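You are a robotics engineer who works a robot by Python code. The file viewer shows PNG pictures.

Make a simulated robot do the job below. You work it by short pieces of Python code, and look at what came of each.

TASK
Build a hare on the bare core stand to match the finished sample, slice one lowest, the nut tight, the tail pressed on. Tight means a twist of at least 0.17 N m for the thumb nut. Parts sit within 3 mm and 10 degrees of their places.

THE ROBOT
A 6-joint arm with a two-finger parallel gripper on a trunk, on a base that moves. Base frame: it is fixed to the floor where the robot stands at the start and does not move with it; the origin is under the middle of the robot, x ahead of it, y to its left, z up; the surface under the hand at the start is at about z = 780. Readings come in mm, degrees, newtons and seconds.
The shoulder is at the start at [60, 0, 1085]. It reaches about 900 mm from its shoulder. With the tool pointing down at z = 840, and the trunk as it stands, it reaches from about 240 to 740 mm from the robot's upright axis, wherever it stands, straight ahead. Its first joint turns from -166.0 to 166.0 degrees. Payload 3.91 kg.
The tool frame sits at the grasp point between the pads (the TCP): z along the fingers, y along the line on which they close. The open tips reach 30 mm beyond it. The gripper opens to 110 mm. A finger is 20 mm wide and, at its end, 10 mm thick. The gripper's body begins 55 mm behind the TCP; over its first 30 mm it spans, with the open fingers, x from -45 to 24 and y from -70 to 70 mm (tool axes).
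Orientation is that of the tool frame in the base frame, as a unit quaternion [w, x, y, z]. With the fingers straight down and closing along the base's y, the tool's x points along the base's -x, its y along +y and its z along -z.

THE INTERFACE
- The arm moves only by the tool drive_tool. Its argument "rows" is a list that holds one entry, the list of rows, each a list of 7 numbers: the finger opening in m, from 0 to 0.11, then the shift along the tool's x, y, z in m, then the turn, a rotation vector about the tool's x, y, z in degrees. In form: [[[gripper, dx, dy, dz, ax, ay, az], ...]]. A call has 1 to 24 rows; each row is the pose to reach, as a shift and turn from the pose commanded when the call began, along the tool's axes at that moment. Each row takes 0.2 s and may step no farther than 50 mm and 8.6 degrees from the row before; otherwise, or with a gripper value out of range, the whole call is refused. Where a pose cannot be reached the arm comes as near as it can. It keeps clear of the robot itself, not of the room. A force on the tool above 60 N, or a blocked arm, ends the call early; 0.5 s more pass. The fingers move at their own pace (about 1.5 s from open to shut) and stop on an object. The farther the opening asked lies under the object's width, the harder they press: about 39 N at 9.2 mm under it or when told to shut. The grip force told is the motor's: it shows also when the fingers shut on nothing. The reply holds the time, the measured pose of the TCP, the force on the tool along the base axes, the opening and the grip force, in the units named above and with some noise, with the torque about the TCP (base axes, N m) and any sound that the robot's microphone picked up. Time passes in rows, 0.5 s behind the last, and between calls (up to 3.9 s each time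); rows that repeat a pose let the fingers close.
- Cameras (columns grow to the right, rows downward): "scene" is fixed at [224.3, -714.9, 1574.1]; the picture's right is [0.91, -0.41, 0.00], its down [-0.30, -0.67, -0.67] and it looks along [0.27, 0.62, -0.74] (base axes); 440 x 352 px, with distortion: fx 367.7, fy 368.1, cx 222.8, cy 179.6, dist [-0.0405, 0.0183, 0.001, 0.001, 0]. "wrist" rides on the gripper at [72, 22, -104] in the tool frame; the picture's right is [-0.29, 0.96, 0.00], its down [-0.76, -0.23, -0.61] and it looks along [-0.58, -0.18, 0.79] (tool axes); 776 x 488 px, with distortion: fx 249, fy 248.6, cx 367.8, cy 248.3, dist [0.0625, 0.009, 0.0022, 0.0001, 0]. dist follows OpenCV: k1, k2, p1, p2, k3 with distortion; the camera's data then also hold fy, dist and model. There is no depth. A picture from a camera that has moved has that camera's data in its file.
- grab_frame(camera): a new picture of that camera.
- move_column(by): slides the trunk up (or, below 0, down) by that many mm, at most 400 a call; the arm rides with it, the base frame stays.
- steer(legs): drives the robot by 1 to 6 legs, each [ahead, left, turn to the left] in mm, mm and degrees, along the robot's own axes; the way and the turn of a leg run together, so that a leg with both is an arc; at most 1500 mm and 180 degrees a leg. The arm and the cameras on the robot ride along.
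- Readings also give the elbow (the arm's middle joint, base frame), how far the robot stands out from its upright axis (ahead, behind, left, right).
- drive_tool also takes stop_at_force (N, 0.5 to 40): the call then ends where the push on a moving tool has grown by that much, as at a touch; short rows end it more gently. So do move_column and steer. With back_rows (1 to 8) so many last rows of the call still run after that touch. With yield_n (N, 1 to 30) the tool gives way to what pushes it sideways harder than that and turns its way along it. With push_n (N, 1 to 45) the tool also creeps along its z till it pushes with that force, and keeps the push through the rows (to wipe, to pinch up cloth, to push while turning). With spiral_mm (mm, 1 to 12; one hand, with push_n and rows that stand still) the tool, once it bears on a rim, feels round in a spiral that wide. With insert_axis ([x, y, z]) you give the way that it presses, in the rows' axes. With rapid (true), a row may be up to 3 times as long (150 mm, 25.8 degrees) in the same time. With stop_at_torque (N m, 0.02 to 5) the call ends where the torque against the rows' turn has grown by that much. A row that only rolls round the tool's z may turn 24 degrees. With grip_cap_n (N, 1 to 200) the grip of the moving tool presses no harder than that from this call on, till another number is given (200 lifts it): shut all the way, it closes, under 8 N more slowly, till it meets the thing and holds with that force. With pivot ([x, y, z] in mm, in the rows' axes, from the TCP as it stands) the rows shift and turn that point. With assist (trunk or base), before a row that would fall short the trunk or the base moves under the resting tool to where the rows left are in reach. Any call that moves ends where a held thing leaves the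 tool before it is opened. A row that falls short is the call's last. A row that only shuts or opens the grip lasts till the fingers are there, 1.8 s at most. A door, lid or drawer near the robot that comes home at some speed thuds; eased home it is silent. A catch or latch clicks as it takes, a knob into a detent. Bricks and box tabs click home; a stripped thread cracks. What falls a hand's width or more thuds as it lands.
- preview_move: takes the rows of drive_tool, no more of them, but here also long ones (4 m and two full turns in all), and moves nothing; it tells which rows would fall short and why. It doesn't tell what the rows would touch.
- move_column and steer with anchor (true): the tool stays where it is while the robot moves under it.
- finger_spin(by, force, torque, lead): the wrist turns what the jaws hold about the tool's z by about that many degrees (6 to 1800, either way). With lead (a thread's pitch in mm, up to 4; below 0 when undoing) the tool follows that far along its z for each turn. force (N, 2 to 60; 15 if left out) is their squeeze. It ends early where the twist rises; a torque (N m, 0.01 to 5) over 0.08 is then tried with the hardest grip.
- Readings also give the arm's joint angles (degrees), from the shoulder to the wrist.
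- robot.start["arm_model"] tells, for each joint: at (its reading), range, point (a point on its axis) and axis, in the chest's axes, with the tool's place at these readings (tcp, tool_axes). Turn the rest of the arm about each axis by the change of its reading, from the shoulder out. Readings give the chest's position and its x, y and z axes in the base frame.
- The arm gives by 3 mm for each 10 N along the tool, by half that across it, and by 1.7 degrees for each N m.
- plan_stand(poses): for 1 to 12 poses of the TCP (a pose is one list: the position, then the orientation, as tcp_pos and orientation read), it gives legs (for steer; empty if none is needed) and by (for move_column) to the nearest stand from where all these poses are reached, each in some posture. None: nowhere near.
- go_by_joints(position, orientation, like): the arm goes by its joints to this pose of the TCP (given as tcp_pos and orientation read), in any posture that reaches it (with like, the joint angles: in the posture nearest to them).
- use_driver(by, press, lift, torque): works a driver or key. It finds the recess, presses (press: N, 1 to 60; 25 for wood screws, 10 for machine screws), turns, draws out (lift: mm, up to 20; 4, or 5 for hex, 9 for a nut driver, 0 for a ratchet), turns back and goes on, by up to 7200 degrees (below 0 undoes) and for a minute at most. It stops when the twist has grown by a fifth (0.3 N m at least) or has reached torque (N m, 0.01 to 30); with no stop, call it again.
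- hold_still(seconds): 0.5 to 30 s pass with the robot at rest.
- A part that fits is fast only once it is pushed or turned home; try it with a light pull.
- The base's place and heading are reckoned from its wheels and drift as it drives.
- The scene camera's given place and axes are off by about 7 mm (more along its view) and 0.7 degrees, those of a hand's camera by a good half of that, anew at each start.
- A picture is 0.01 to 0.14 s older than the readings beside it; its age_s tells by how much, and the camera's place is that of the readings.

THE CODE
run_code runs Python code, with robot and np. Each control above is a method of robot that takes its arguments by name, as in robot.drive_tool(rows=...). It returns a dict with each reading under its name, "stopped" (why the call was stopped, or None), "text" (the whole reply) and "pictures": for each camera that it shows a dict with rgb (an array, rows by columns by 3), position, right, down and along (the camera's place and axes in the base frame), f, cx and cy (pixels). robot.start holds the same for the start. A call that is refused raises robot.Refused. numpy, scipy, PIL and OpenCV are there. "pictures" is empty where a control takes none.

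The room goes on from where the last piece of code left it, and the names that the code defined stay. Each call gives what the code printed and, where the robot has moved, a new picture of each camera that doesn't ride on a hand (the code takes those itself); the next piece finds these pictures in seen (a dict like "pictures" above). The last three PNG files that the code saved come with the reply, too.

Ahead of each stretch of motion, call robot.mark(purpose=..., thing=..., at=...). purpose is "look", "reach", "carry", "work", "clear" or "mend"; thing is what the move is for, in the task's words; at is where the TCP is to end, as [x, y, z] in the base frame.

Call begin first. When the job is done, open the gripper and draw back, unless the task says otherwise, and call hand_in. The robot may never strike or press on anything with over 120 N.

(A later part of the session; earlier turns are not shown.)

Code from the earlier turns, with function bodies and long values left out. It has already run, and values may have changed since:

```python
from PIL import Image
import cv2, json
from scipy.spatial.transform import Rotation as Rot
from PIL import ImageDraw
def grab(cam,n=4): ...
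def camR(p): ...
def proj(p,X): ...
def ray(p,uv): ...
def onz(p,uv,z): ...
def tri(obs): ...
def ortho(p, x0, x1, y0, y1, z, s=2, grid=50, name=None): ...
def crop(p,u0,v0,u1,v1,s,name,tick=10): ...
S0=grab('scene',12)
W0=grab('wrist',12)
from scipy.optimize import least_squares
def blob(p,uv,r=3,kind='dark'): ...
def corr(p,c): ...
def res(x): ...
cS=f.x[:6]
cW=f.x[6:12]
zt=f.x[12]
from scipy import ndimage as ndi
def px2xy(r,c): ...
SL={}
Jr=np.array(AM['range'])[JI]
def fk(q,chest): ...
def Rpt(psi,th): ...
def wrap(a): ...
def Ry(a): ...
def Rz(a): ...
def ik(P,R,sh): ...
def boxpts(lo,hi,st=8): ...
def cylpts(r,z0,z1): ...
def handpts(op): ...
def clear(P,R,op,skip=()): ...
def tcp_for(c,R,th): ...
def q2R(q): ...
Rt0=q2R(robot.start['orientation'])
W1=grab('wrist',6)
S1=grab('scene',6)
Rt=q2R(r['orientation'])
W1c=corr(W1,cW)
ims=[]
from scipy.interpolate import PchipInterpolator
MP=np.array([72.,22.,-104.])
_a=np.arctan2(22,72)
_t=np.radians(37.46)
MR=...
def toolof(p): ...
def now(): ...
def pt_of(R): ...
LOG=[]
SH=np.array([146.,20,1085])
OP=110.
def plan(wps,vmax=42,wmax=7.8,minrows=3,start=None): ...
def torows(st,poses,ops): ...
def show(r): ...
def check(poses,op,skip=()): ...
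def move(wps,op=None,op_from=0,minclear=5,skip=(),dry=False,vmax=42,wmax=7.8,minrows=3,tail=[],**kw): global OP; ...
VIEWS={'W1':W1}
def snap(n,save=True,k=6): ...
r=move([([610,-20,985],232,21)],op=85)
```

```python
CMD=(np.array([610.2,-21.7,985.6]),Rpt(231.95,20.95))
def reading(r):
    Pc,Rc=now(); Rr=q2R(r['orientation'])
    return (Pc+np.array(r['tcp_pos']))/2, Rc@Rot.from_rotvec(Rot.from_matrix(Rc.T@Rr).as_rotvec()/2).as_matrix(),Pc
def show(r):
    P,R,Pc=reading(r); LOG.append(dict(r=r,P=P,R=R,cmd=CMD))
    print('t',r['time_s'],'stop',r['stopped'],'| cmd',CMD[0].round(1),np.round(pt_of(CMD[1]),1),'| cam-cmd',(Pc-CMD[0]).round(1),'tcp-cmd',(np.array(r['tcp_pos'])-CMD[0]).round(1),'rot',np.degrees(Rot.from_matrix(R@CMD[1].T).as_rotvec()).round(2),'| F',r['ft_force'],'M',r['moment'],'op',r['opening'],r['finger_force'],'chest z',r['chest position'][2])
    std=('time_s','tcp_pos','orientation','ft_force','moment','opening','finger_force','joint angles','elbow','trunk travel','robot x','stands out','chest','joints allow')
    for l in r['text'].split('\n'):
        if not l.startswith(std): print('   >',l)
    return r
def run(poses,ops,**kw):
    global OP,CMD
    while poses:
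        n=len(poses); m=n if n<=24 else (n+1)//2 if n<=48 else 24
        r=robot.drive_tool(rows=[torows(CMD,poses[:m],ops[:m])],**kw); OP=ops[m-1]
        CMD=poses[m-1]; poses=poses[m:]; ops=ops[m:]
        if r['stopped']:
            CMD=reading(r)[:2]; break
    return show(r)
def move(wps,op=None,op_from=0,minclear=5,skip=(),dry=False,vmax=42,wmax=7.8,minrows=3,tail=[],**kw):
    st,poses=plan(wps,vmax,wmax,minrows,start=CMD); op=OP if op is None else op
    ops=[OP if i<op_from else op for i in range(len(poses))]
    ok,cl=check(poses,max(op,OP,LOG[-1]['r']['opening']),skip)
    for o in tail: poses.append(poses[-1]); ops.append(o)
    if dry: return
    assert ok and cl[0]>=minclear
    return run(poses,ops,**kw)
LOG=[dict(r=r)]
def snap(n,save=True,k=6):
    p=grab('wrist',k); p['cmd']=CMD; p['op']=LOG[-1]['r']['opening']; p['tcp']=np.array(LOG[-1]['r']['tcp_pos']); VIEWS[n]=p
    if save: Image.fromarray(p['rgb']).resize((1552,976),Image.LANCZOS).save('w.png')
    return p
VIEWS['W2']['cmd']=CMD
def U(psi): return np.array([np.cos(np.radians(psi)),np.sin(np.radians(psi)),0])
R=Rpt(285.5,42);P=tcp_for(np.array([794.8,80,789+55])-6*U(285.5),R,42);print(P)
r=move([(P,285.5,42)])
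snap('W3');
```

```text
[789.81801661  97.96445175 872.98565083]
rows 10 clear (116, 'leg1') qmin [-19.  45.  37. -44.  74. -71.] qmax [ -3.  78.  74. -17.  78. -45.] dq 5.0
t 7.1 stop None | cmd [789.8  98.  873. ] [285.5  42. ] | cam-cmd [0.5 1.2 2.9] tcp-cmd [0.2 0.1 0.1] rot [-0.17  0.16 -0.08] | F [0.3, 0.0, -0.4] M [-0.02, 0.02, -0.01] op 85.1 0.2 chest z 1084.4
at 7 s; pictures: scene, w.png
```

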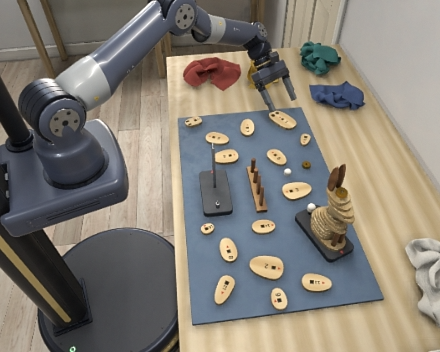

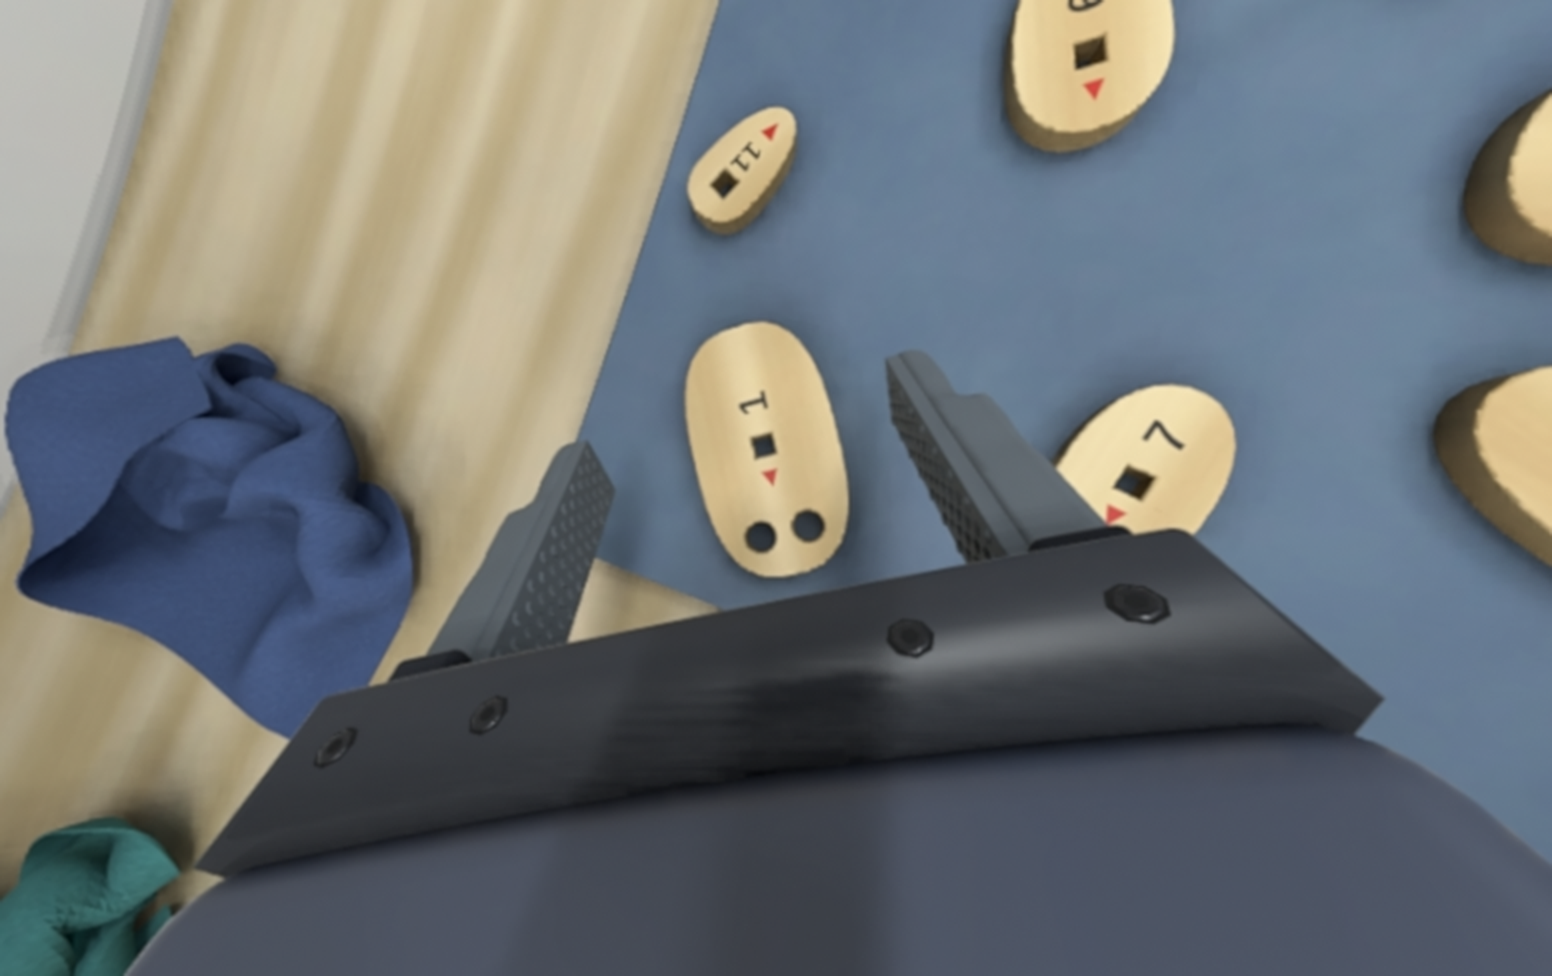

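```python
SL['11'],SL['13']=SL['13'],SL['11']; SL.pop('a');SL.pop('b')
def camfrom(P,R,c,base=None):
    p=dict(base or W0); Rc=MR@R.T; p['position']=P+R@MP; p['right'],p['down'],p['along']=Rc
    return corr(p,c)
def patch(p,c,z,hw,s=6,yaw=0):
    g=(np.arange(int(2*hw*s))+.5)/s-hw; B,A=np.meshgrid(-g,-g)
    f=U(yaw);l=U(yaw+90); X=np.array([c[0],c[1],z])+A[...,None]*f+B[...,None]*l
    uv=proj(p,X).astype(np.float32)
    return cv2.remap(p['rgb'].astype(np.float32),uv[...,0],uv[...,1],cv2.INTER_CUBIC),X
def holefit(p,c,z,hw=9,yaw=0,it=3):
    c=np.array(c[:2],float)
    for i in range(it):
        im,X=patch(p,c,z,hw if i else hw+4,6,yaw); g=im[...,0]
        hi=np.percentile(g,75); lo=np.percentile(g,3); m=g<(hi+lo)/2
        lab,n=ndi.label(m)
        if n==0 or hi-lo<50: return None
        best=None
        for j in range(1,n+1):
            mm=lab==j; a=mm.sum()/36; cc=X[mm].mean(0)[:2]
            edge=mm[0].any() or mm[-1].any() or mm[:,0].any() or mm[:,-1].any()
            if a>25 and not edge and (best is None or np.linalg.norm(cc-c)<best[0]): best=(np.linalg.norm(cc-c),cc,a,mm)
        if best is None: return None
        c=best[1]
    return c,best[2],proj(p,np.array([[*c,z]]))[0]
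VIEWS['W0']=W0; W0['cmd']=(np.array([385.6,-141.5,1124.2]),Rpt(180,0)); W1['cmd']=(np.array([471.2,-121.2,1124.3]),Rpt(180.1,0))
OBSV={}
Sc=corr(S1,cS); VIEWS['S']=S1
for n,p in VIEWS.items():
    pc=Sc if n=='S' else camfrom(*p['cmd'],cW,p)
    for k in SL:
        uv=proj(pc,np.array([[*SL[k]['h'],zt]]))[0]
        if not(8<uv[0]<p['rgb'].shape[1]-8 and 8<uv[1]<p['rgb'].shape[0]-8): continue
        h=holefit(pc,SL[k]['h'],zt)
        if h is not None: OBSV[n,k]=h[2]; print(n,k,(h[0]-SL[k]['h']).round(1),'side %.1f'%np.sqrt(h[1]),end=' ; ')
    print()
I=Image.new('RGB',(1400,900));
I.paste(crop(VIEWS['W3'],270,200,330,270,10,None),(0,0));I.paste(crop(VIEWS['W3'],430,160,490,230,10,None),(650,0));I.save('a.png')
```

```text
W1 2 [-1.3 -1.2] side 8.0 ; W1 3 [-1.2 -0.4] side 7.9 ; W1 4 [-1.6 -0.4] side 7.9 ; W1 8 [-1.3 -1.5] side 8.2 ; W1 9 [-1.3 -0.7] side 7.8 ; W1 10 [-1.7  0. ] side 8.3 ; W1 12 [-1.9 -1.1] side 8.1 ; W1 14 [-1.6 -0.8] side 7.6 ; W1 15 [-2.2  0.4] side 8.2 ; W1 11 [-1.6 -0.8] side 7.5 ; W1 13 [-0.6 -1.1] side 7.8 ; W1 5 [-1.9  0.1] side 8.3 ; W1 6 [-1.1 -0.4] side 8.0 ; 
W2 3 [-0.5 -6.9] side 8.6 ; W2 4 [-2.3 -5. ] side 8.5 ; W2 15 [-3.8 -4.1] side 8.4 ; W2 7 [-2.4 -4.2] side 8.1 ; W2 6 [-0.8 -5.3] side 8.4 ; 
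W3 7 [-5.1 -5.2] side 8.8 ; W3 1 [-2.5 -5.8] side 8.6 ; W3 6 [-3.9 -7. ] side 8.7 ; 
W0 2 [ 0.2 -1.1] side 7.7 ; W0 3 [ 0.1 -0.8] side 7.9 ; W0 8 [ 0.7 -1.4] side 7.8 ; W0 9 [ 0.3 -0.6] side 7.4 ; W0 10 [0.5 0. ] side 7.8 ; W0 12 [ 0.  -0.8] side 7.9 ; W0 14 [-0.  -1.3] side 7.5 ; W0 15 [ 0.8 -0.3] side 8.1 ; W0 5 [ 0.6 -0.8] side 8.0 ; W0 6 [ 0.6 -1.3] side 7.9 ; 
S 2 [ 0.1 -0.2] side 8.2 ; S 3 [0.  0.1] side 7.6 ; S 4 [-0.1 -0.1] side 7.7 ; S 8 [ 0.4 -0.5] side 8.0 ; S 9 [0.  0.2] side 8.2 ; S 10 [0.2 0.4] side 7.5 ; S 12 [0. 0.] side 8.2 ; S 14 [-0.2 -0.5] side 7.8 ; S 15 [0.  0.3] side 8.3 ; S 11 [ 0.2 -0.3] side 8.8 ; S 7 [-0.3 -0.1] side 8.4 ; S 1 [0.  0.2] side 7.9 ; S 13 [ 0.5 -0.1] side 8.1 ; S 5 [ 0. -0.] side 8.5 ; S 6 [0.2 0. ] side 8.0 ;
at 7 s; pictures: a.png
```

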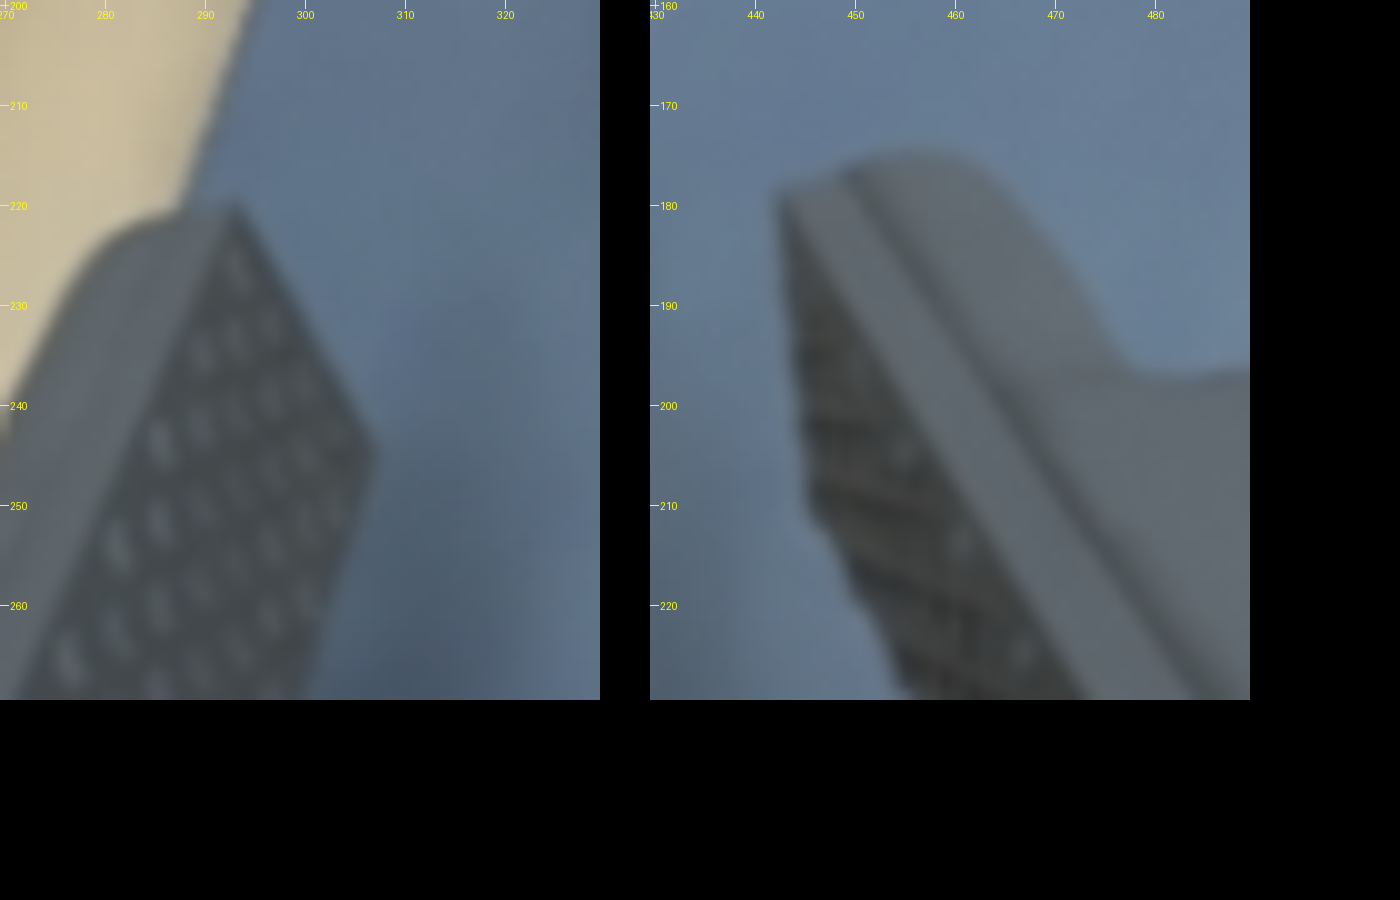

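```python
p=VIEWS['W3'];h=holefit(camfrom(*p['cmd'],cW,p),SL['11']['h']+[-4,-6],zt);OBSV['W3','11']=h[2]
FING=[((1,-1),85,(293.0,219.6)),((-1,-1),85,(307.4,244.8)),((1,1),85,(442.0,178.2)),((-1,1),85,(445.3,210.7))]
def BA(verbose=True):
    global cW,cS,zt,VP
    ks=sorted({k for _,k in OBSV},key=int); vs=sorted({n for n,_ in OBSV if n!='S'})
    def unpack(x): return x[:6],x[6:12],x[12],x[13:15],dict(zip(ks,x[15:15+3*len(ks)].reshape(-1,3))),dict(zip(vs,x[15+3*len(ks):].reshape(-1,6)))
    def pose(n,d): P,R=VIEWS[n]['cmd']; return P+d[:3],Rot.from_rotvec(np.radians(d[3:])).as_matrix()@R
    def res(x):
        cs,cw,z,fg,L,D=unpack(x)
        r=[cs[:3]/[4,4,7],cs[3:]/.5,cw[:3]/2.5,cw[3:]/.3,(fg-[10,30])/[.3,.5]]
        cams={'S':corr(S1,cs)}
        for n in vs:
            cams[n]=camfrom(*pose(n,D[n]),cw); r.append(D[n]/([3,3,.7,.12,.12,.3] if n=='W0' else [.7,.7,.7,.12,.12,.12]))
        for (n,k),uv in OBSV.items(): r.append((proj(cams[n],L[k][None])[0]-uv)/.15)
        for k in ks: r.append([(L[k][2]-z)/.3])
        ct=camfrom(np.zeros(3),np.eye(3),cw)
        for (a,b),o,uv in FING: r.append((proj(ct,np.array([[a*fg[0],b*o/2,fg[1]]]))[0]-uv)/.4)
        return np.concatenate(r)
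    x0=np.r_[cS,cW,zt,10,30,np.ravel([[*SL[k]['h'],zt] for k in ks]),np.zeros(6*len(vs))]
    f=least_squares(res,x0,loss='soft_l1',f_scale=2); cS,cW,zt,fg,L,D=unpack(f.x)
    sd=np.sqrt(np.diag(np.linalg.inv(f.jac.T@f.jac)))
    print('cost',f.cost,len(f.fun),'cS',cS.round(2),'cW',cW.round(2),sd[6:12].round(2),'z',zt,sd[12],'fing',fg,f.fun[-8:].round(1))
    VP={n:pose(n,D[n]) for n in vs}
    for n in vs: print(n,D[n].round(2))
    for k in ks: SL[k]['h']=L[k][:2].copy(); print(k,L[k].round(1),end='; ')
BA()
def vc(n): return camfrom(*VP.get(n,VIEWS[n]['cmd']),cW,VIEWS[n])
S=corr(S0,cS)
ortho(vc('W3'),740,860,-80,150,zt,6,10,'a.png')
crop(VIEWS['W3'],490,0,600,90,10,'b.png')
```

```text
cost 18.144878304675622 155 cS [ 9.36  2.34 -1.59  0.83  0.37 -0.56] cW [-0.98 -3.05  8.78  0.24 -0.29  0.08] [0.34 0.46 0.57 0.11 0.12 0.11] z 795.6957557152812 1.0235108240157096 fing [ 9.78524705 29.71134792] [-0.  -0.5  0.7  1.1 -1.   0.2  0.4 -0.9]
W0 [-1.85 -0.12  0.07 -0.06 -0.04  0.08]
W1 [-0.08 -0.3  -0.26 -0.04 -0.02 -0.01]
W2 [ 0.17  0.35 -0.25  0.08  0.02 -0.12]
W3 [-0.13  0.1   0.5  -0.07  0.05  0.01]
1 [795.2  74.4 795.7]; 2 [ 501.4 -386.7  795.8]; 3 [ 659.4 -203.5  795.7]; 4 [566.   -7.  795.6]; 5 [553.2  89.6 795.6]; 6 [689.5 -62.3 795.6]; 7 [670.   85.1 795.8]; 8 [ 424.6 -303.6  795.7]; 9 [ 473.9 -461.4  795.7]; 10 [ 400.7 -220.6  795.6]; 11 [816.4 -32.2 795.7]; 12 [ 386.1 -376.1  795.7]; 13 [ 562.3 -454.4  795.8]; 14 [ 533.1 -273.1  795.6]; 15 [531.3 191.6 795.8];
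at 7 s; pictures: a.png, b.png
```

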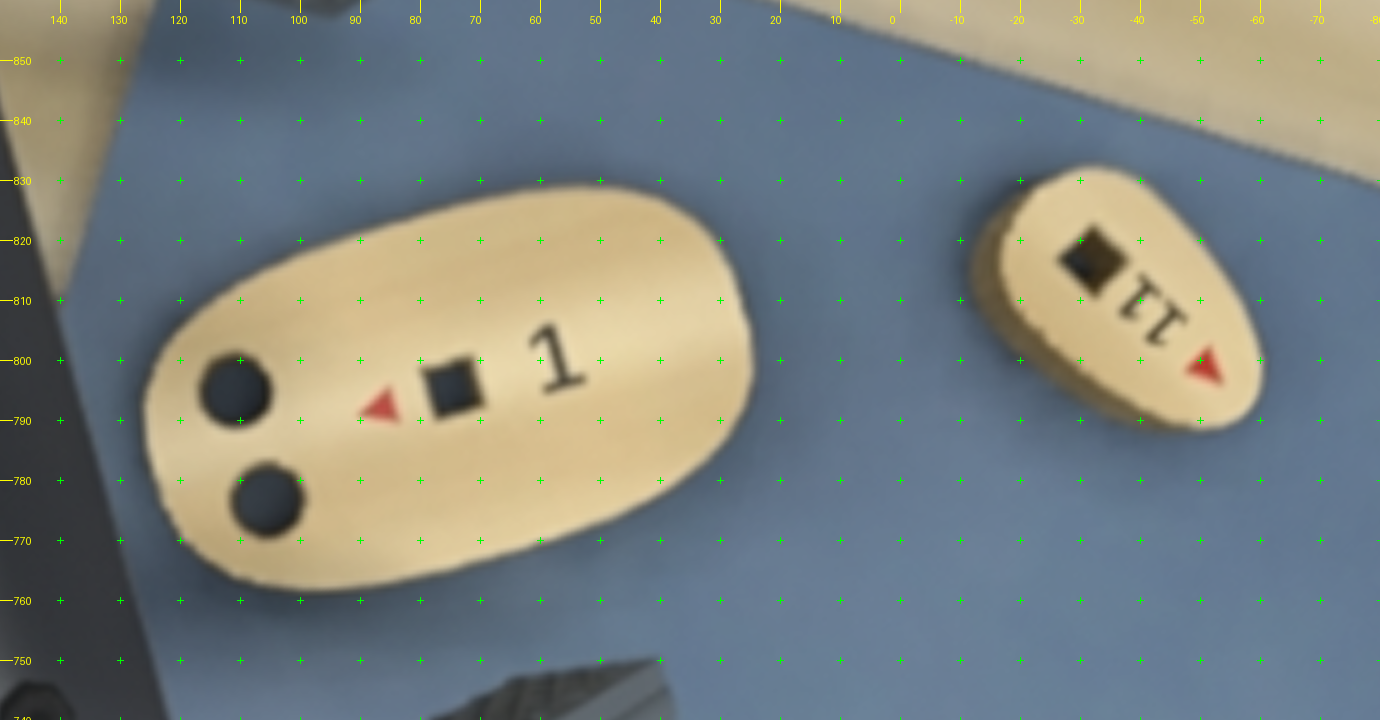

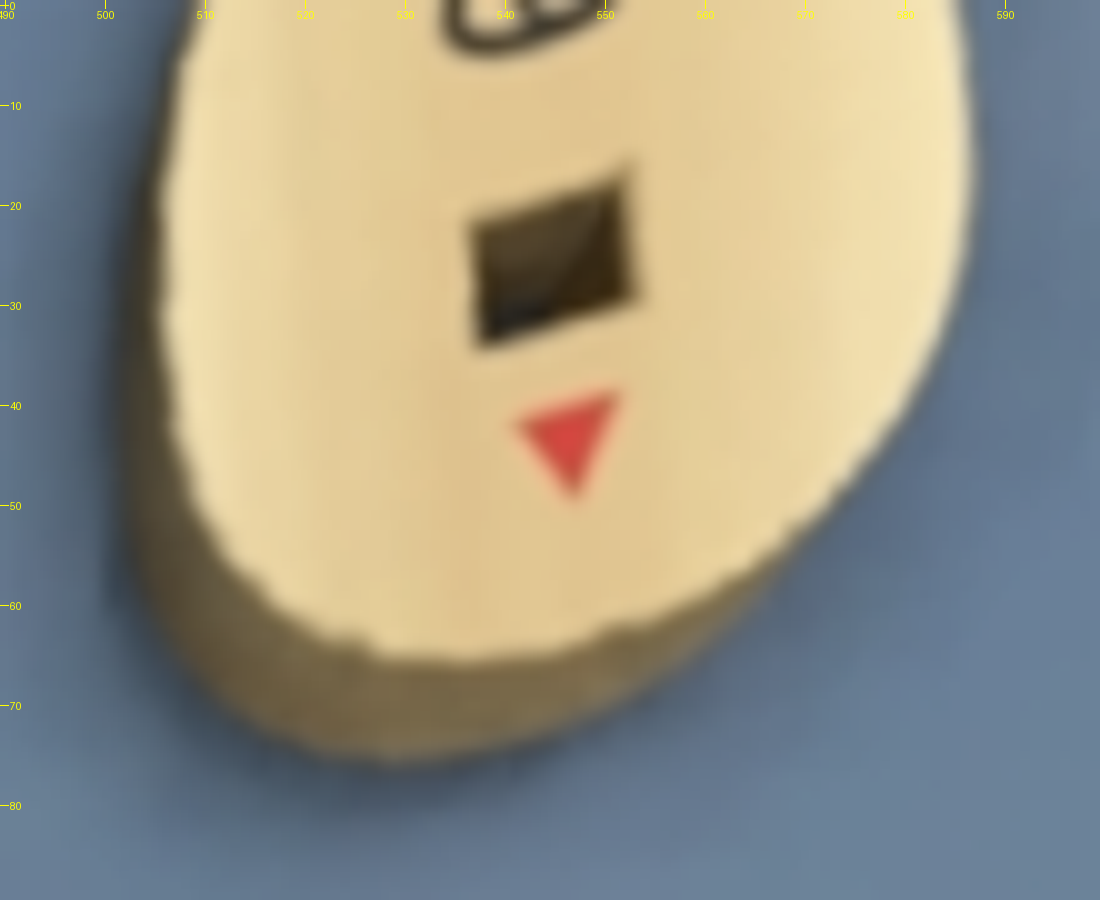

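```python
def outline(p,c,z,hw=62,s=5):
    im,X=patch(p,c,z,hw,s); f=ndi.gaussian_filter(np.minimum((im[...,0]-im[...,2])*4+60,im[...,0]),1)
    m=ndi.binary_fill_holes(f>150); m=ndi.binary_opening(m,iterations=4); lab,_=ndi.label(m); n=m.shape[0]//2
    mm=lab==lab[n,n]; cs,_=cv2.findContours(mm.astype(np.uint8),cv2.RETR_EXTERNAL,cv2.CHAIN_APPROX_NONE); q=max(cs,key=len)[:,0]
    return X[q[:,1],q[:,0]],X[mm]
def slicefit(p,k,c=None,z=None,yaw0=None,pr=True):
    c=SL[k]['h'] if c is None else c; z=zt if z is None else z; yaw0=SL[k]['yaw'] if yaw0 is None else yaw0
    h,a,uv=holefit(p,c,z); C,A=outline(p,h,z)
    w_,v_=np.linalg.eigh(np.cov(A[:,:2].T)); ya=np.degrees(np.arctan2(v_[1,1],v_[0,1])); ya+=90*np.round((yaw0-ya)/90)
    d=A.mean(0)[:2]-h; f=U(ya)[:2];l=U(ya+90)[:2]; a_=(C[:,:2]-h)@f; b_=(C[:,:2]-h)@l
    wid=np.mean([a_[b_>b_.max()-.4].mean(),a_[b_<b_.min()+.4].mean()])
    if pr: print('slice',k,'hole',h.round(2),'side %.2f yaw %.2f centroid along %.1f across %.2f front %.1f rear %.1f left %.1f right %.1f widest at %.1f'%(np.sqrt(a),ya,d@f,d@l,a_.max(),a_.min(),b_.max(),b_.min(),wid))
    return dict(h=h,yaw=ya,w=b_.max()-b_.min(),mid=(b_.max()+b_.min())/2,wid=wid,C=C)
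def overlay(p,curves,box,s,name):
    I=crop(p,*box,s,None); d=ImageDraw.Draw(I)
    for C,col in curves:
        for u,v in proj(p,np.array(C,float)): x,y=(u-box[0]+.5)*s,(v-box[1]+.5)*s; d.ellipse([x-1,y-1,x+1,y+1],fill=col)
    if name: I.save(name)
    return I
p=vc('W3'); f1=slicefit(p,'1'); f11=slicefit(p,'11'); f6=slicefit(vc('W2'),'3')
C,_=outline(p,SL['6']['h'],zt)
overlay(p,[(C[::4],'red'),(C[::4]-[0,0,8],'lime'),(C[::4]-[0,0,10],'cyan'),(C[::4]-[0,0,12],'yellow')],(490,0,600,90),10,'b.png')
for c in [(795,111),(777,105.5)]:
    h=holefit(p,c,zt,hw=10); d=h[0]-f1['h']; print('leg hole',d@U(f1['yaw'])[:2],d@U(f1['yaw']+90)[:2],np.sqrt(h[1]*4/np.pi))
I=Image.new('RGB',(1500,900));I.paste(crop(W1,305,70,435,155,7,None),(0,0));I.paste(crop(VIEWS['W2'],370,0,450,100,7,None),(920,0));I.save('a.png')
crop(VIEWS['W2'],80,0,370,250,5,'c.png',20)
```

```text
slice 1 hole [795.24  74.44] side 8.43 yaw 106.05 centroid along 0.6 across -0.13 front 51.7 rear -50.1 left 28.9 right -29.0 widest at -0.4
slice 11 hole [816.45 -32.14] side 8.35 yaw -134.61 centroid along 9.0 across 0.11 front 35.6 rear -15.0 left 15.0 right -14.9 widest at 3.0
slice 3 hole [ 659.41 -203.58] side 8.43 yaw 170.67 centroid along -15.4 across -0.51 front 23.1 rear -58.9 left 27.9 right -28.7 widest at -2.0
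leg hole 34.99078008341635 -9.668981138955456 12.283276682185287
leg hole 34.92364300081805 9.542556354627198 12.353619167780828
at 7 s; pictures: b.png, a.png, c.png
```

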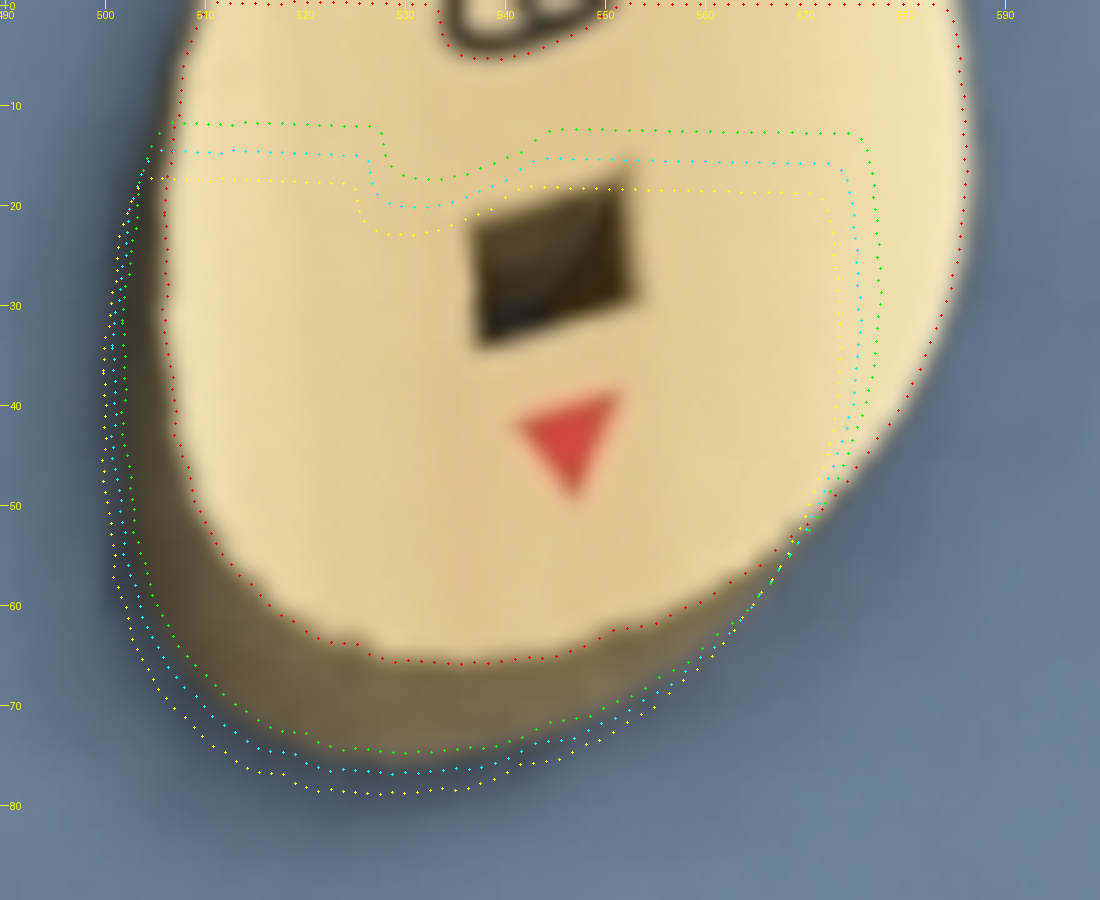

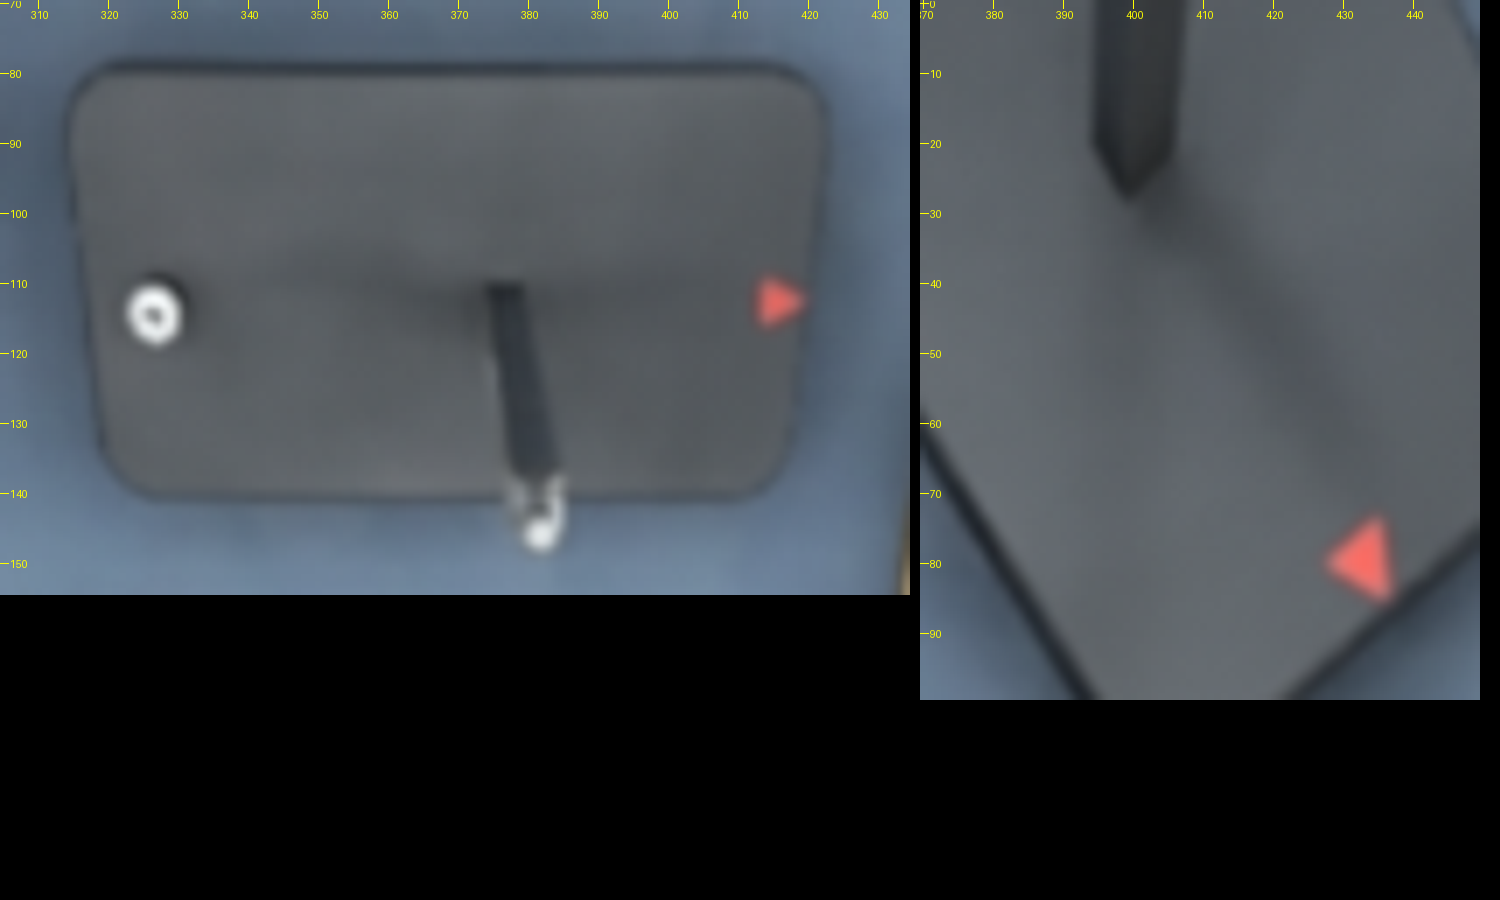

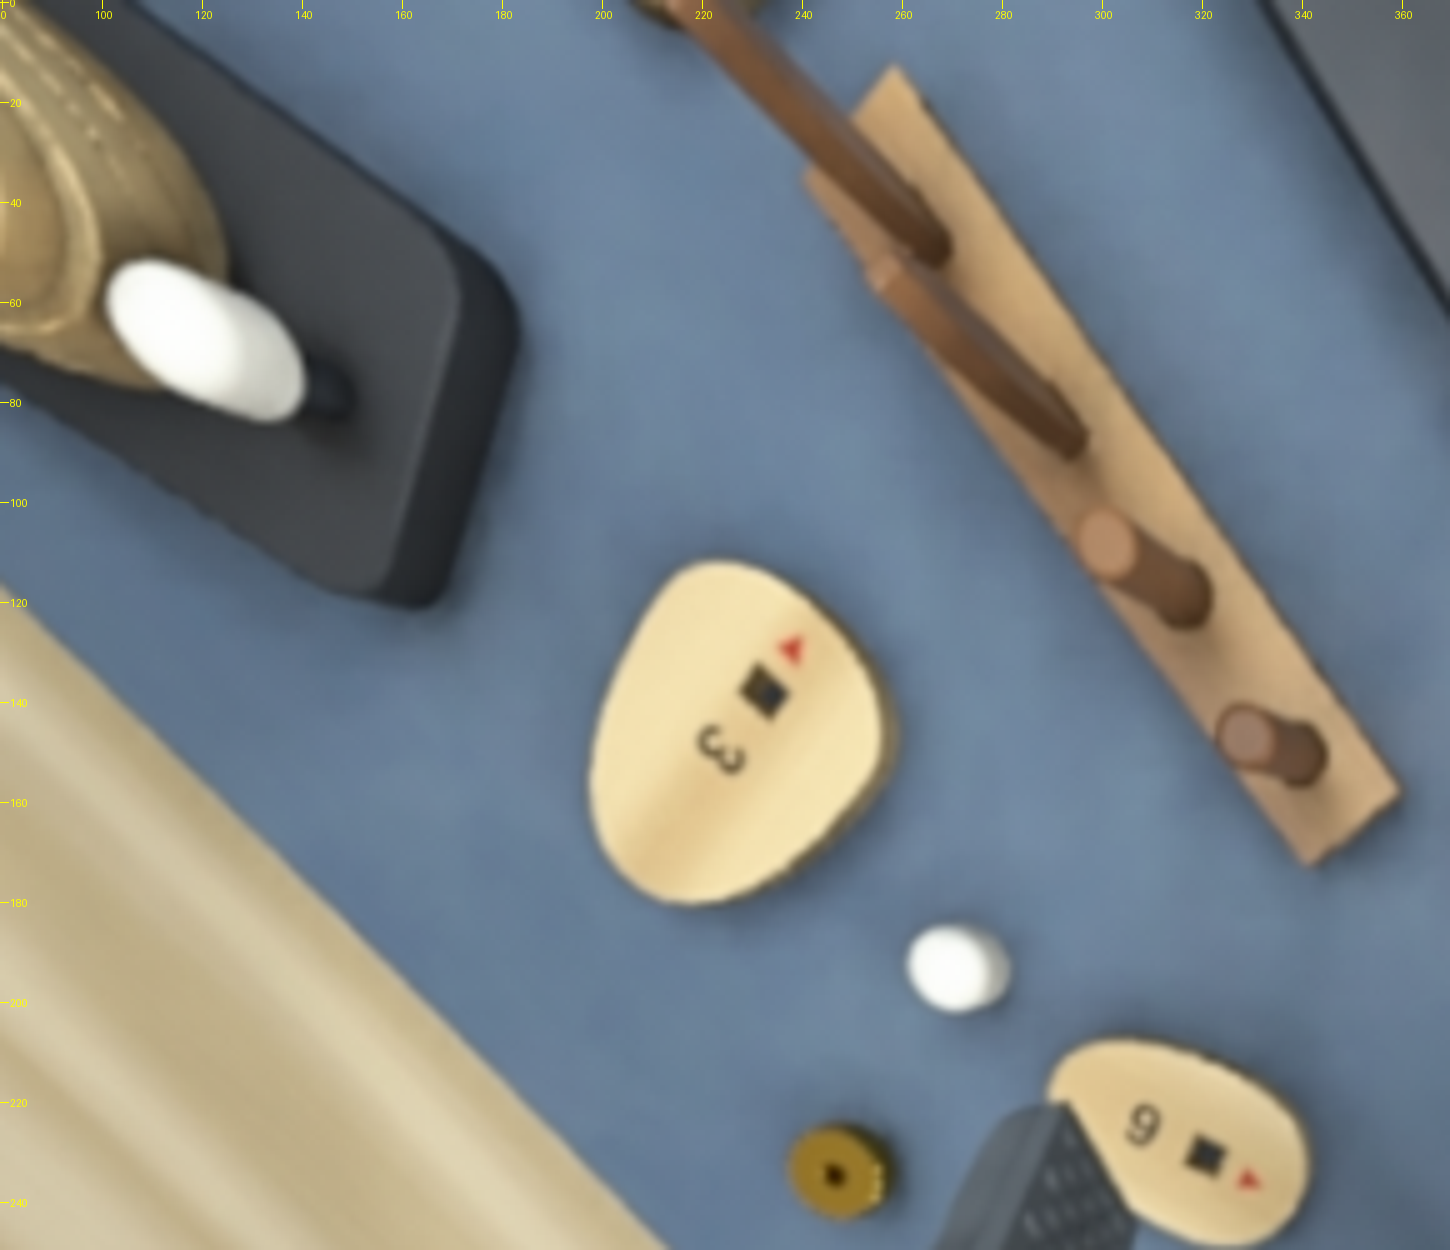

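```python
c0,c1,c2=vc('W0'),vc('W1'),vc('W2')
def T(n,*o):
    X,e=tri([(p,np.array(uv,float)) for p,uv in o]); print(n,X.round(1),np.round(e,1).tolist()); return X
red=T('red',(S,blob(S0,(211.7,171.3),2,'red')),(c0,blob(W0,(436.3,165.8),4,'red')),(c1,blob(W1,(415.5,112.6),5,'red')),(c2,blob(VIEWS['W2'],(433,79.5),7,'red')))
top=T('top',(S,(212.2,142.3)),(c0,(417.7,215)),(c1,(381.6,145.8)))
T('sq',(S,(212.6,148)),(c0,(416,207.5)),(c1,(381,138.5)))
T('foot',(S,(214.2,186.3)),(c0,(402.2,165.8)),(c1,(376.8,112.3)),(c2,(400,20.5)))
stud=T('stud',(S,(217,202.2)),(c0,(359.2,169.3)),(c1,(326.4,114.5)))
T('leg1',(S,(253,158.8)),(c0,(425,237)),(c2,(328.4,146.8)))
T('leg2',(S,(255.6,169)),(c0,(403.2,237)),(c2,(301,108.5)))
T('ear1',(S,(258.8,175)),(c0,(381.7,244)),(c2,(256,54.5)))
T('ear2',(S,(261.8,186.3)),(c0,(359,243.5)))
T('nut',(S,(305.9,163.6)),(c0,(414,281)),(c2,(246.3,234.3)))
T('tail',(S,(287.2,171.2)),(c0,(408.2,261)),(c2,(270,193)))
T('stail',(S,(310.8,206.7)),(c0,(337,277.5)),(c2,(117,65)))
T('rack corner',(S,(246.0,166.8)),(c0,(432,216.3)),(c2,(359.5,157.8)))
print('yaw post->red',np.degrees(np.arctan2(*(red-top)[1::-1])),'stud->red',np.degrees(np.arctan2(*(red-stud)[1::-1])))
for p,pts in[(c1,[(325,80),(412,80)]),(c1,[(327,141),(410,141)]),(c2,[(370,60),(393,99)])]:
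    A=onz(p,np.array(pts,float),red[2]);d=A[1]-A[0];print(np.degrees(np.arctan2(d[1],d[0])))
```

```text
red [488.3 -53.4 803.9] [[0.4, -0.2], [0.0, -0.4], [-0.0, -0.3], [0.0, -0.1]]
top [ 471.9 -107.7  967.5] [[0.0, 0.1], [0.0, 0.6], [0.2, -0.7]]
sq [ 471.8 -107.1  948.2] [[-0.3, 0.0], [-0.4, -0.1], [0.4, 0.9]]
foot [ 471.8 -107.8  804.2] [[-0.1, -0.0], [-0.1, 0.0], [-0.2, 0.2], [0.3, 0.3]]
stud [ 450.8 -175.6  822.7] [[-0.1, 0.1], [0.1, 0.4], [-0.0, -0.1]]
leg1 [596.  -95.7 847.2] [[0.0, 0.1], [0.2, 0.1], [0.1, -0.3]]
leg2 [ 584.3 -133.4  847.5] [[0.0, 0.1], [0.3, 0.1], [-0.2, -0.4]]
ear1 [ 572.8 -172.2  868. ] [[0.3, -0.0], [0.2, -0.1], [0.2, -0.8]]
ear2 [ 560.  -210.2  869.1] [[-0.1, 0.1], [0.1, 0.2]]
nut [ 751.  -136.9  800. ] [[0.1, 0.0], [0.1, 0.0], [-0.0, -0.2]]
tail [ 687.2 -138.2  797.7] [[0.0, -0.0], [0.0, -0.1], [-0.2, -0.0]]
stail [ 658.8 -293.8  831.6] [[0.1, -0.2], [-0.3, -0.2], [0.4, 0.5]]
rack corner [588.5 -72.2 796.5] [[0.2, -0.0], [-0.0, -0.0], [0.4, -0.2]]
yaw post->red 73.12448361101521 stud->red 72.9437032434479
73.30481123226288
73.28096669826422
71.84876102827042
at 7 s; pictures: none, as the robot has not moved
```

```python
OBS={'post':(471.8,-107.6,5,968.5),'stud':(450.8,-175.6,7,828),'leg1':(596,-95.7,6,848),'leg2':(584.3,-133.4,6,848),'ear1':(572.8,-172.2,10,871),'ear2':(560,-210.2,10,871),'stail':(659,-294,11,843),'sbody':(662,-349,42,887),'shead':(663,-374,45,957),'sears':(663,-342,22,1022),'tail':(687.2,-138.2,10,808)}
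POST=np.array([471.8,-107.6]); YAW=73.1; ZB=804.0; ZM=786.0; ZTOP=967.5
psi=f1['yaw']+180;R=Rpt(psi,42);P=tcp_for(np.array([*f1['h'],787.6])-2*U(psi),R,42);print(P)
r=move([(P,psi,42)],vmax=25)
p=snap('G1a')
```

```text
[791.18996881  88.50730436 816.58565083]
rows 5 clear (183, 'tail') qmin [-19.  78.  35. -45.  71. -70.] qmax [-18.  84.  37. -44.  74. -69.] dq 2.0
t 8.3 stop None | cmd [791.2  88.5 816.6] [286.  42.] | cam-cmd [-0.4  1.   3.5] tcp-cmd [-0.3  0.4  0. ] rot [-0.26  0.01 -0.14] | F [-1.6, 0.7, 5.4] M [-0.08, -0.02, -0.03] op 84.7 0.0 chest z 1084.5
at 8 s; pictures: scene, w.png
```

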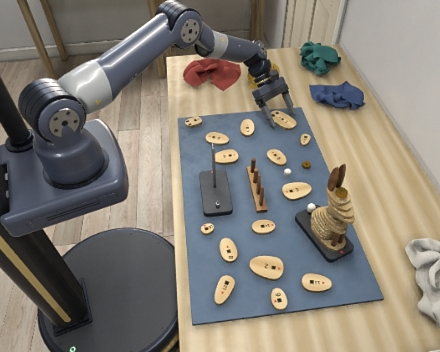

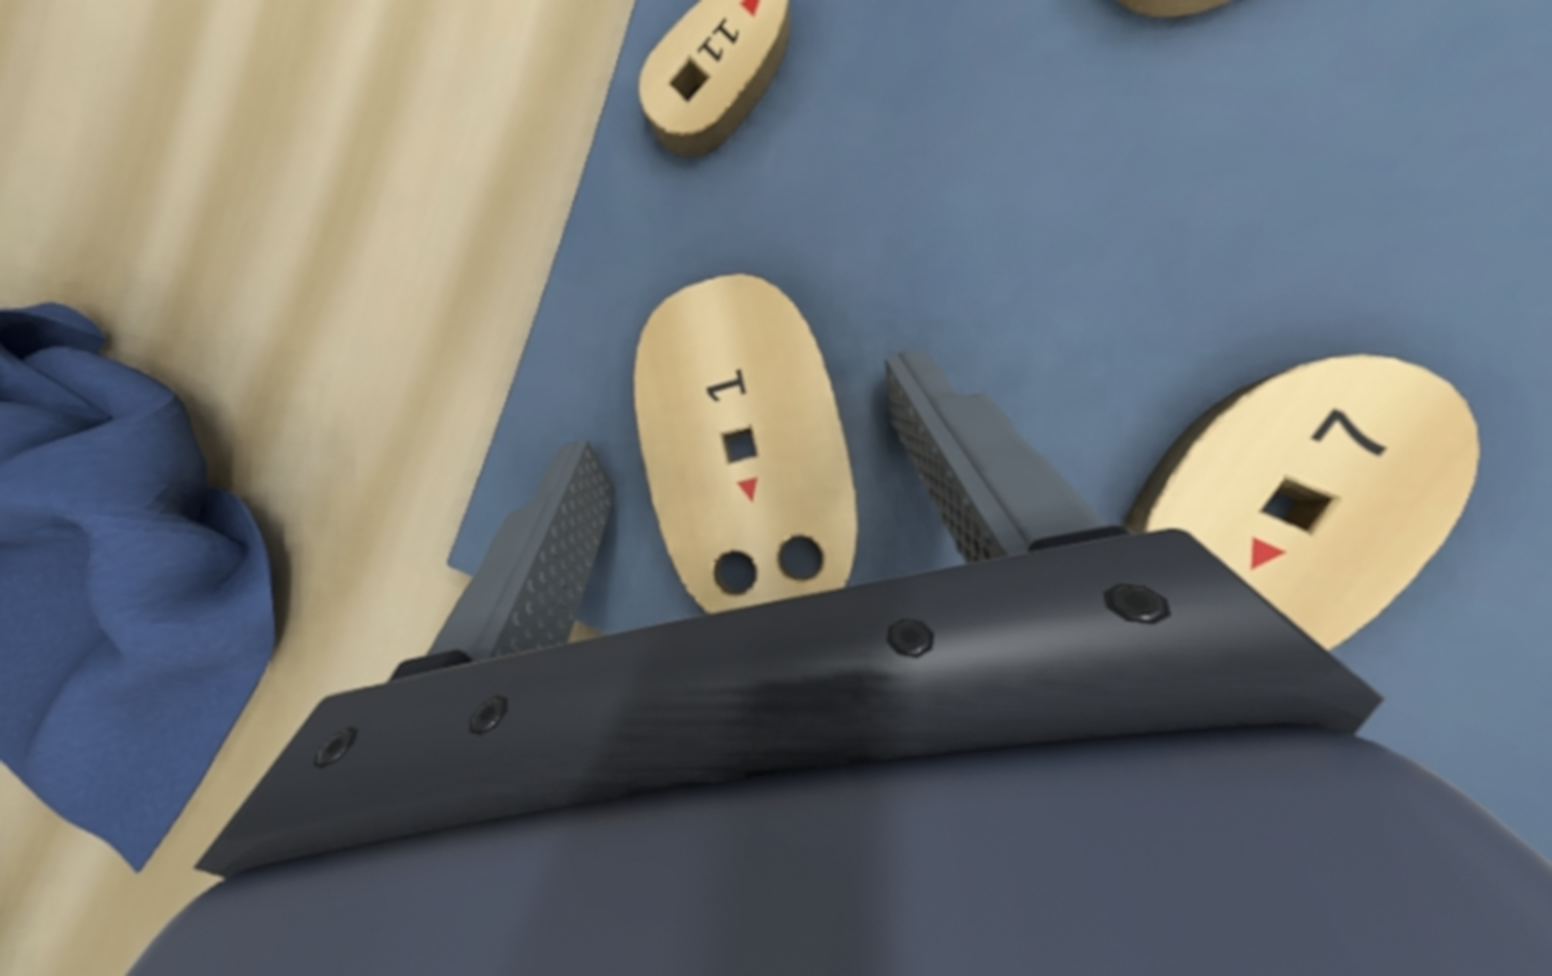

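```python
p['cmd']=(CMD[0]+[0,0,1.2],CMD[1])
pc=vc('G1a')
for k in ['1','11','7']:
    h=holefit(pc,SL[k]['h'],zt);OBSV['G1a',k]=h[2];print(k,h[0]-SL[k]['h'],np.sqrt(h[1]))
BA()
pc=vc('G1a');slicefit(pc,'11');slicefit(vc('W3'),'11');slicefit(pc,'1');slicefit(vc('W3'),'1')
C,_=outline(pc,SL['11']['h'],zt)
overlay(pc,[(C[::2],'red'),(C[::2]-[0,0,8],'lime'),(C[::2]-[0,0,9],'cyan'),(C[::2]-[0,0,10],'yellow')],(310,0,410,90),11,'b.png')
```

```text
1 [ 0.59193851 -1.01673777] 8.560244025597505
11 [ 0.57358495 -0.66000466] 8.571593913749194
7 [ 0.52411601 -1.15345565] 8.661857640124188
cost 19.302287074496782 167 cS [ 9.05  2.43 -2.1   0.83  0.35 -0.6 ] cW [-0.89 -2.96  8.72  0.23 -0.25  0.05] [0.33 0.46 0.58 0.1  0.11 0.11] z 795.5932381834066 0.8767268088181063 fing [ 9.78203028 29.63467065] [ 0.  -0.4  0.8  1.2 -1.   0.1  0.4 -1.1]
G1a [-0.33  0.66  0.08 -0.03 -0.03 -0.05]
W0 [-1.85 -0.15  0.08 -0.07 -0.05  0.08]
W1 [-0.05 -0.38 -0.27 -0.04 -0.03 -0.01]
W2 [ 0.25  0.18 -0.3   0.08  0.02 -0.12]
W3 [ 0.08 -0.27  0.45 -0.05  0.06  0.03]
1 [795.5  74.1 795.6]; 2 [ 501.2 -387.   795.6]; 3 [ 659.4 -203.9  795.6]; 4 [566.1  -7.2 795.5]; 5 [553.4  89.4 795.5]; 6 [689.7 -62.6 795.5]; 7 [670.2  84.8 795.7]; 8 [ 424.5 -303.8  795.6]; 9 [ 473.7 -461.7  795.6]; 10 [ 400.6 -220.8  795.5]; 11 [816.7 -32.5 795.5]; 12 [ 385.8 -376.3  795.6]; 13 [ 562.2 -454.8  795.7]; 14 [ 533.  -273.4  795.5]; 15 [531.6 191.5 795.7]; slice 11 hole [816.63 -32.47] side 8.60 yaw -143.69 centroid along 6.3 across 0.63 front 32.4 rear -15.1 left 16.1 right -14.8 widest at 5.1
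slice 11 hole [816.67 -32.52] side 8.34 yaw -134.67 centroid along 9.0 across 0.11 front 35.6 rear -15.0 left 15.0 right -14.9 widest at 2.8
slice 1 hole [795.51  74.09] side 8.57 yaw 106.24 centroid along -1.2 across -0.09 front 44.8 rear -49.8 left 28.7 right -28.9 widest at -0.9
slice 1 hole [795.48  74.12] side 8.44 yaw 106.03 centroid along 0.6 across -0.13 front 51.7 rear -50.1 left 28.9 right -29.0 widest at -0.4
at 8 s; pictures: b.png
```

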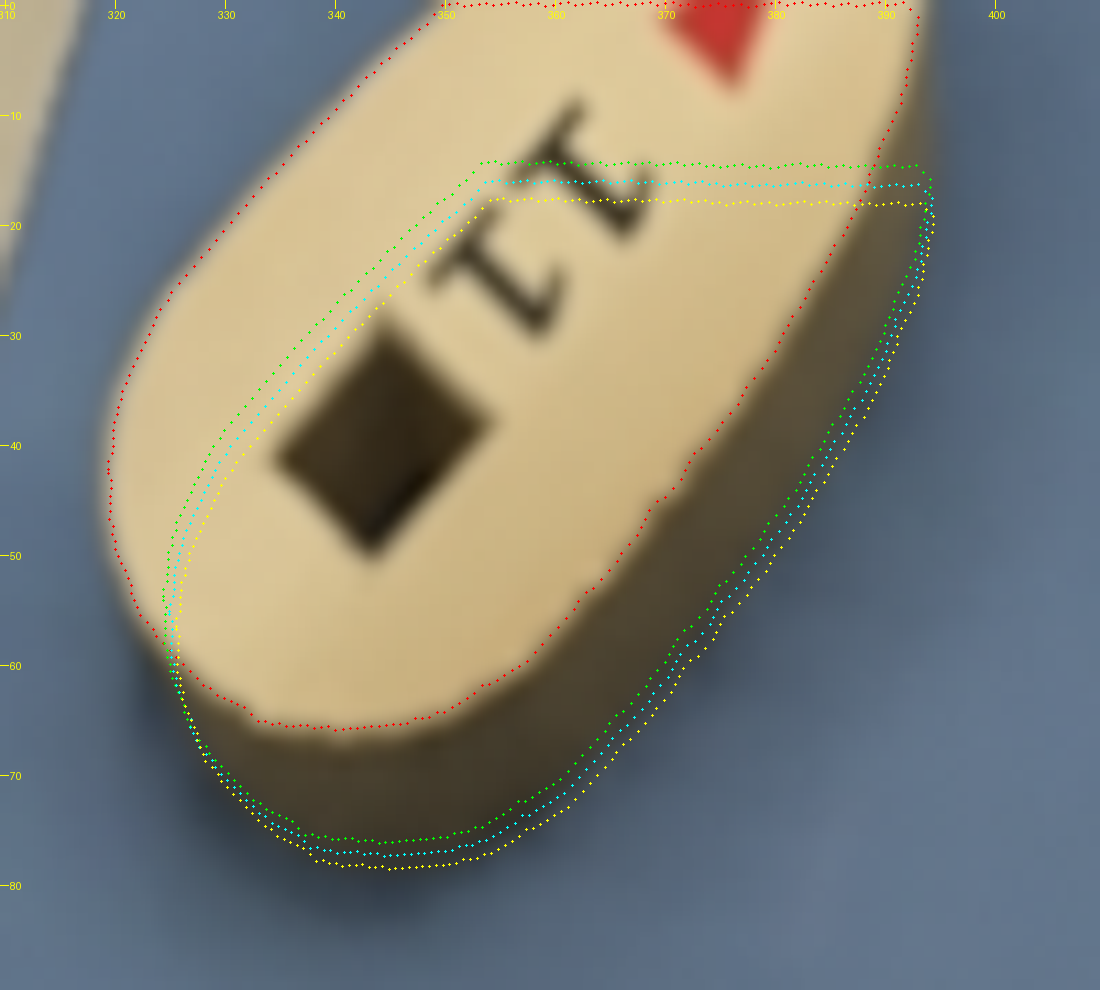

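```python
robot.mark(purpose='reach',thing='slice one',at=(CMD[0]+[0,0,1.7]).round().tolist())
q=(CMD[0]+[0.3,-0.6,1.7],CMD[1])
r=run([q,q],[85,50])
p=snap('G1b'); pc=vc('G1b'); slicefit(pc,'1');
```

```text
t 9.2 stop None | cmd [791.5  87.9 818.3] [286.  42.] | cam-cmd [0.2 1.2 1.1] tcp-cmd [-0.3 -0.9 -0.4] rot [-0.07 -0.05 -0.11] | F [0.3, 0.2, 0.8] M [-0.01, 0.0, -0.01] op 56.5 26.6 chest z 1084.4
slice 1 hole [795.65  74.21] side 8.68 yaw 98.00 centroid along -5.0 across -2.71 front 44.4 rear -50.1 left 26.3 right -30.6 widest at -17.1
at 9 s; pictures: scene, w.png
```

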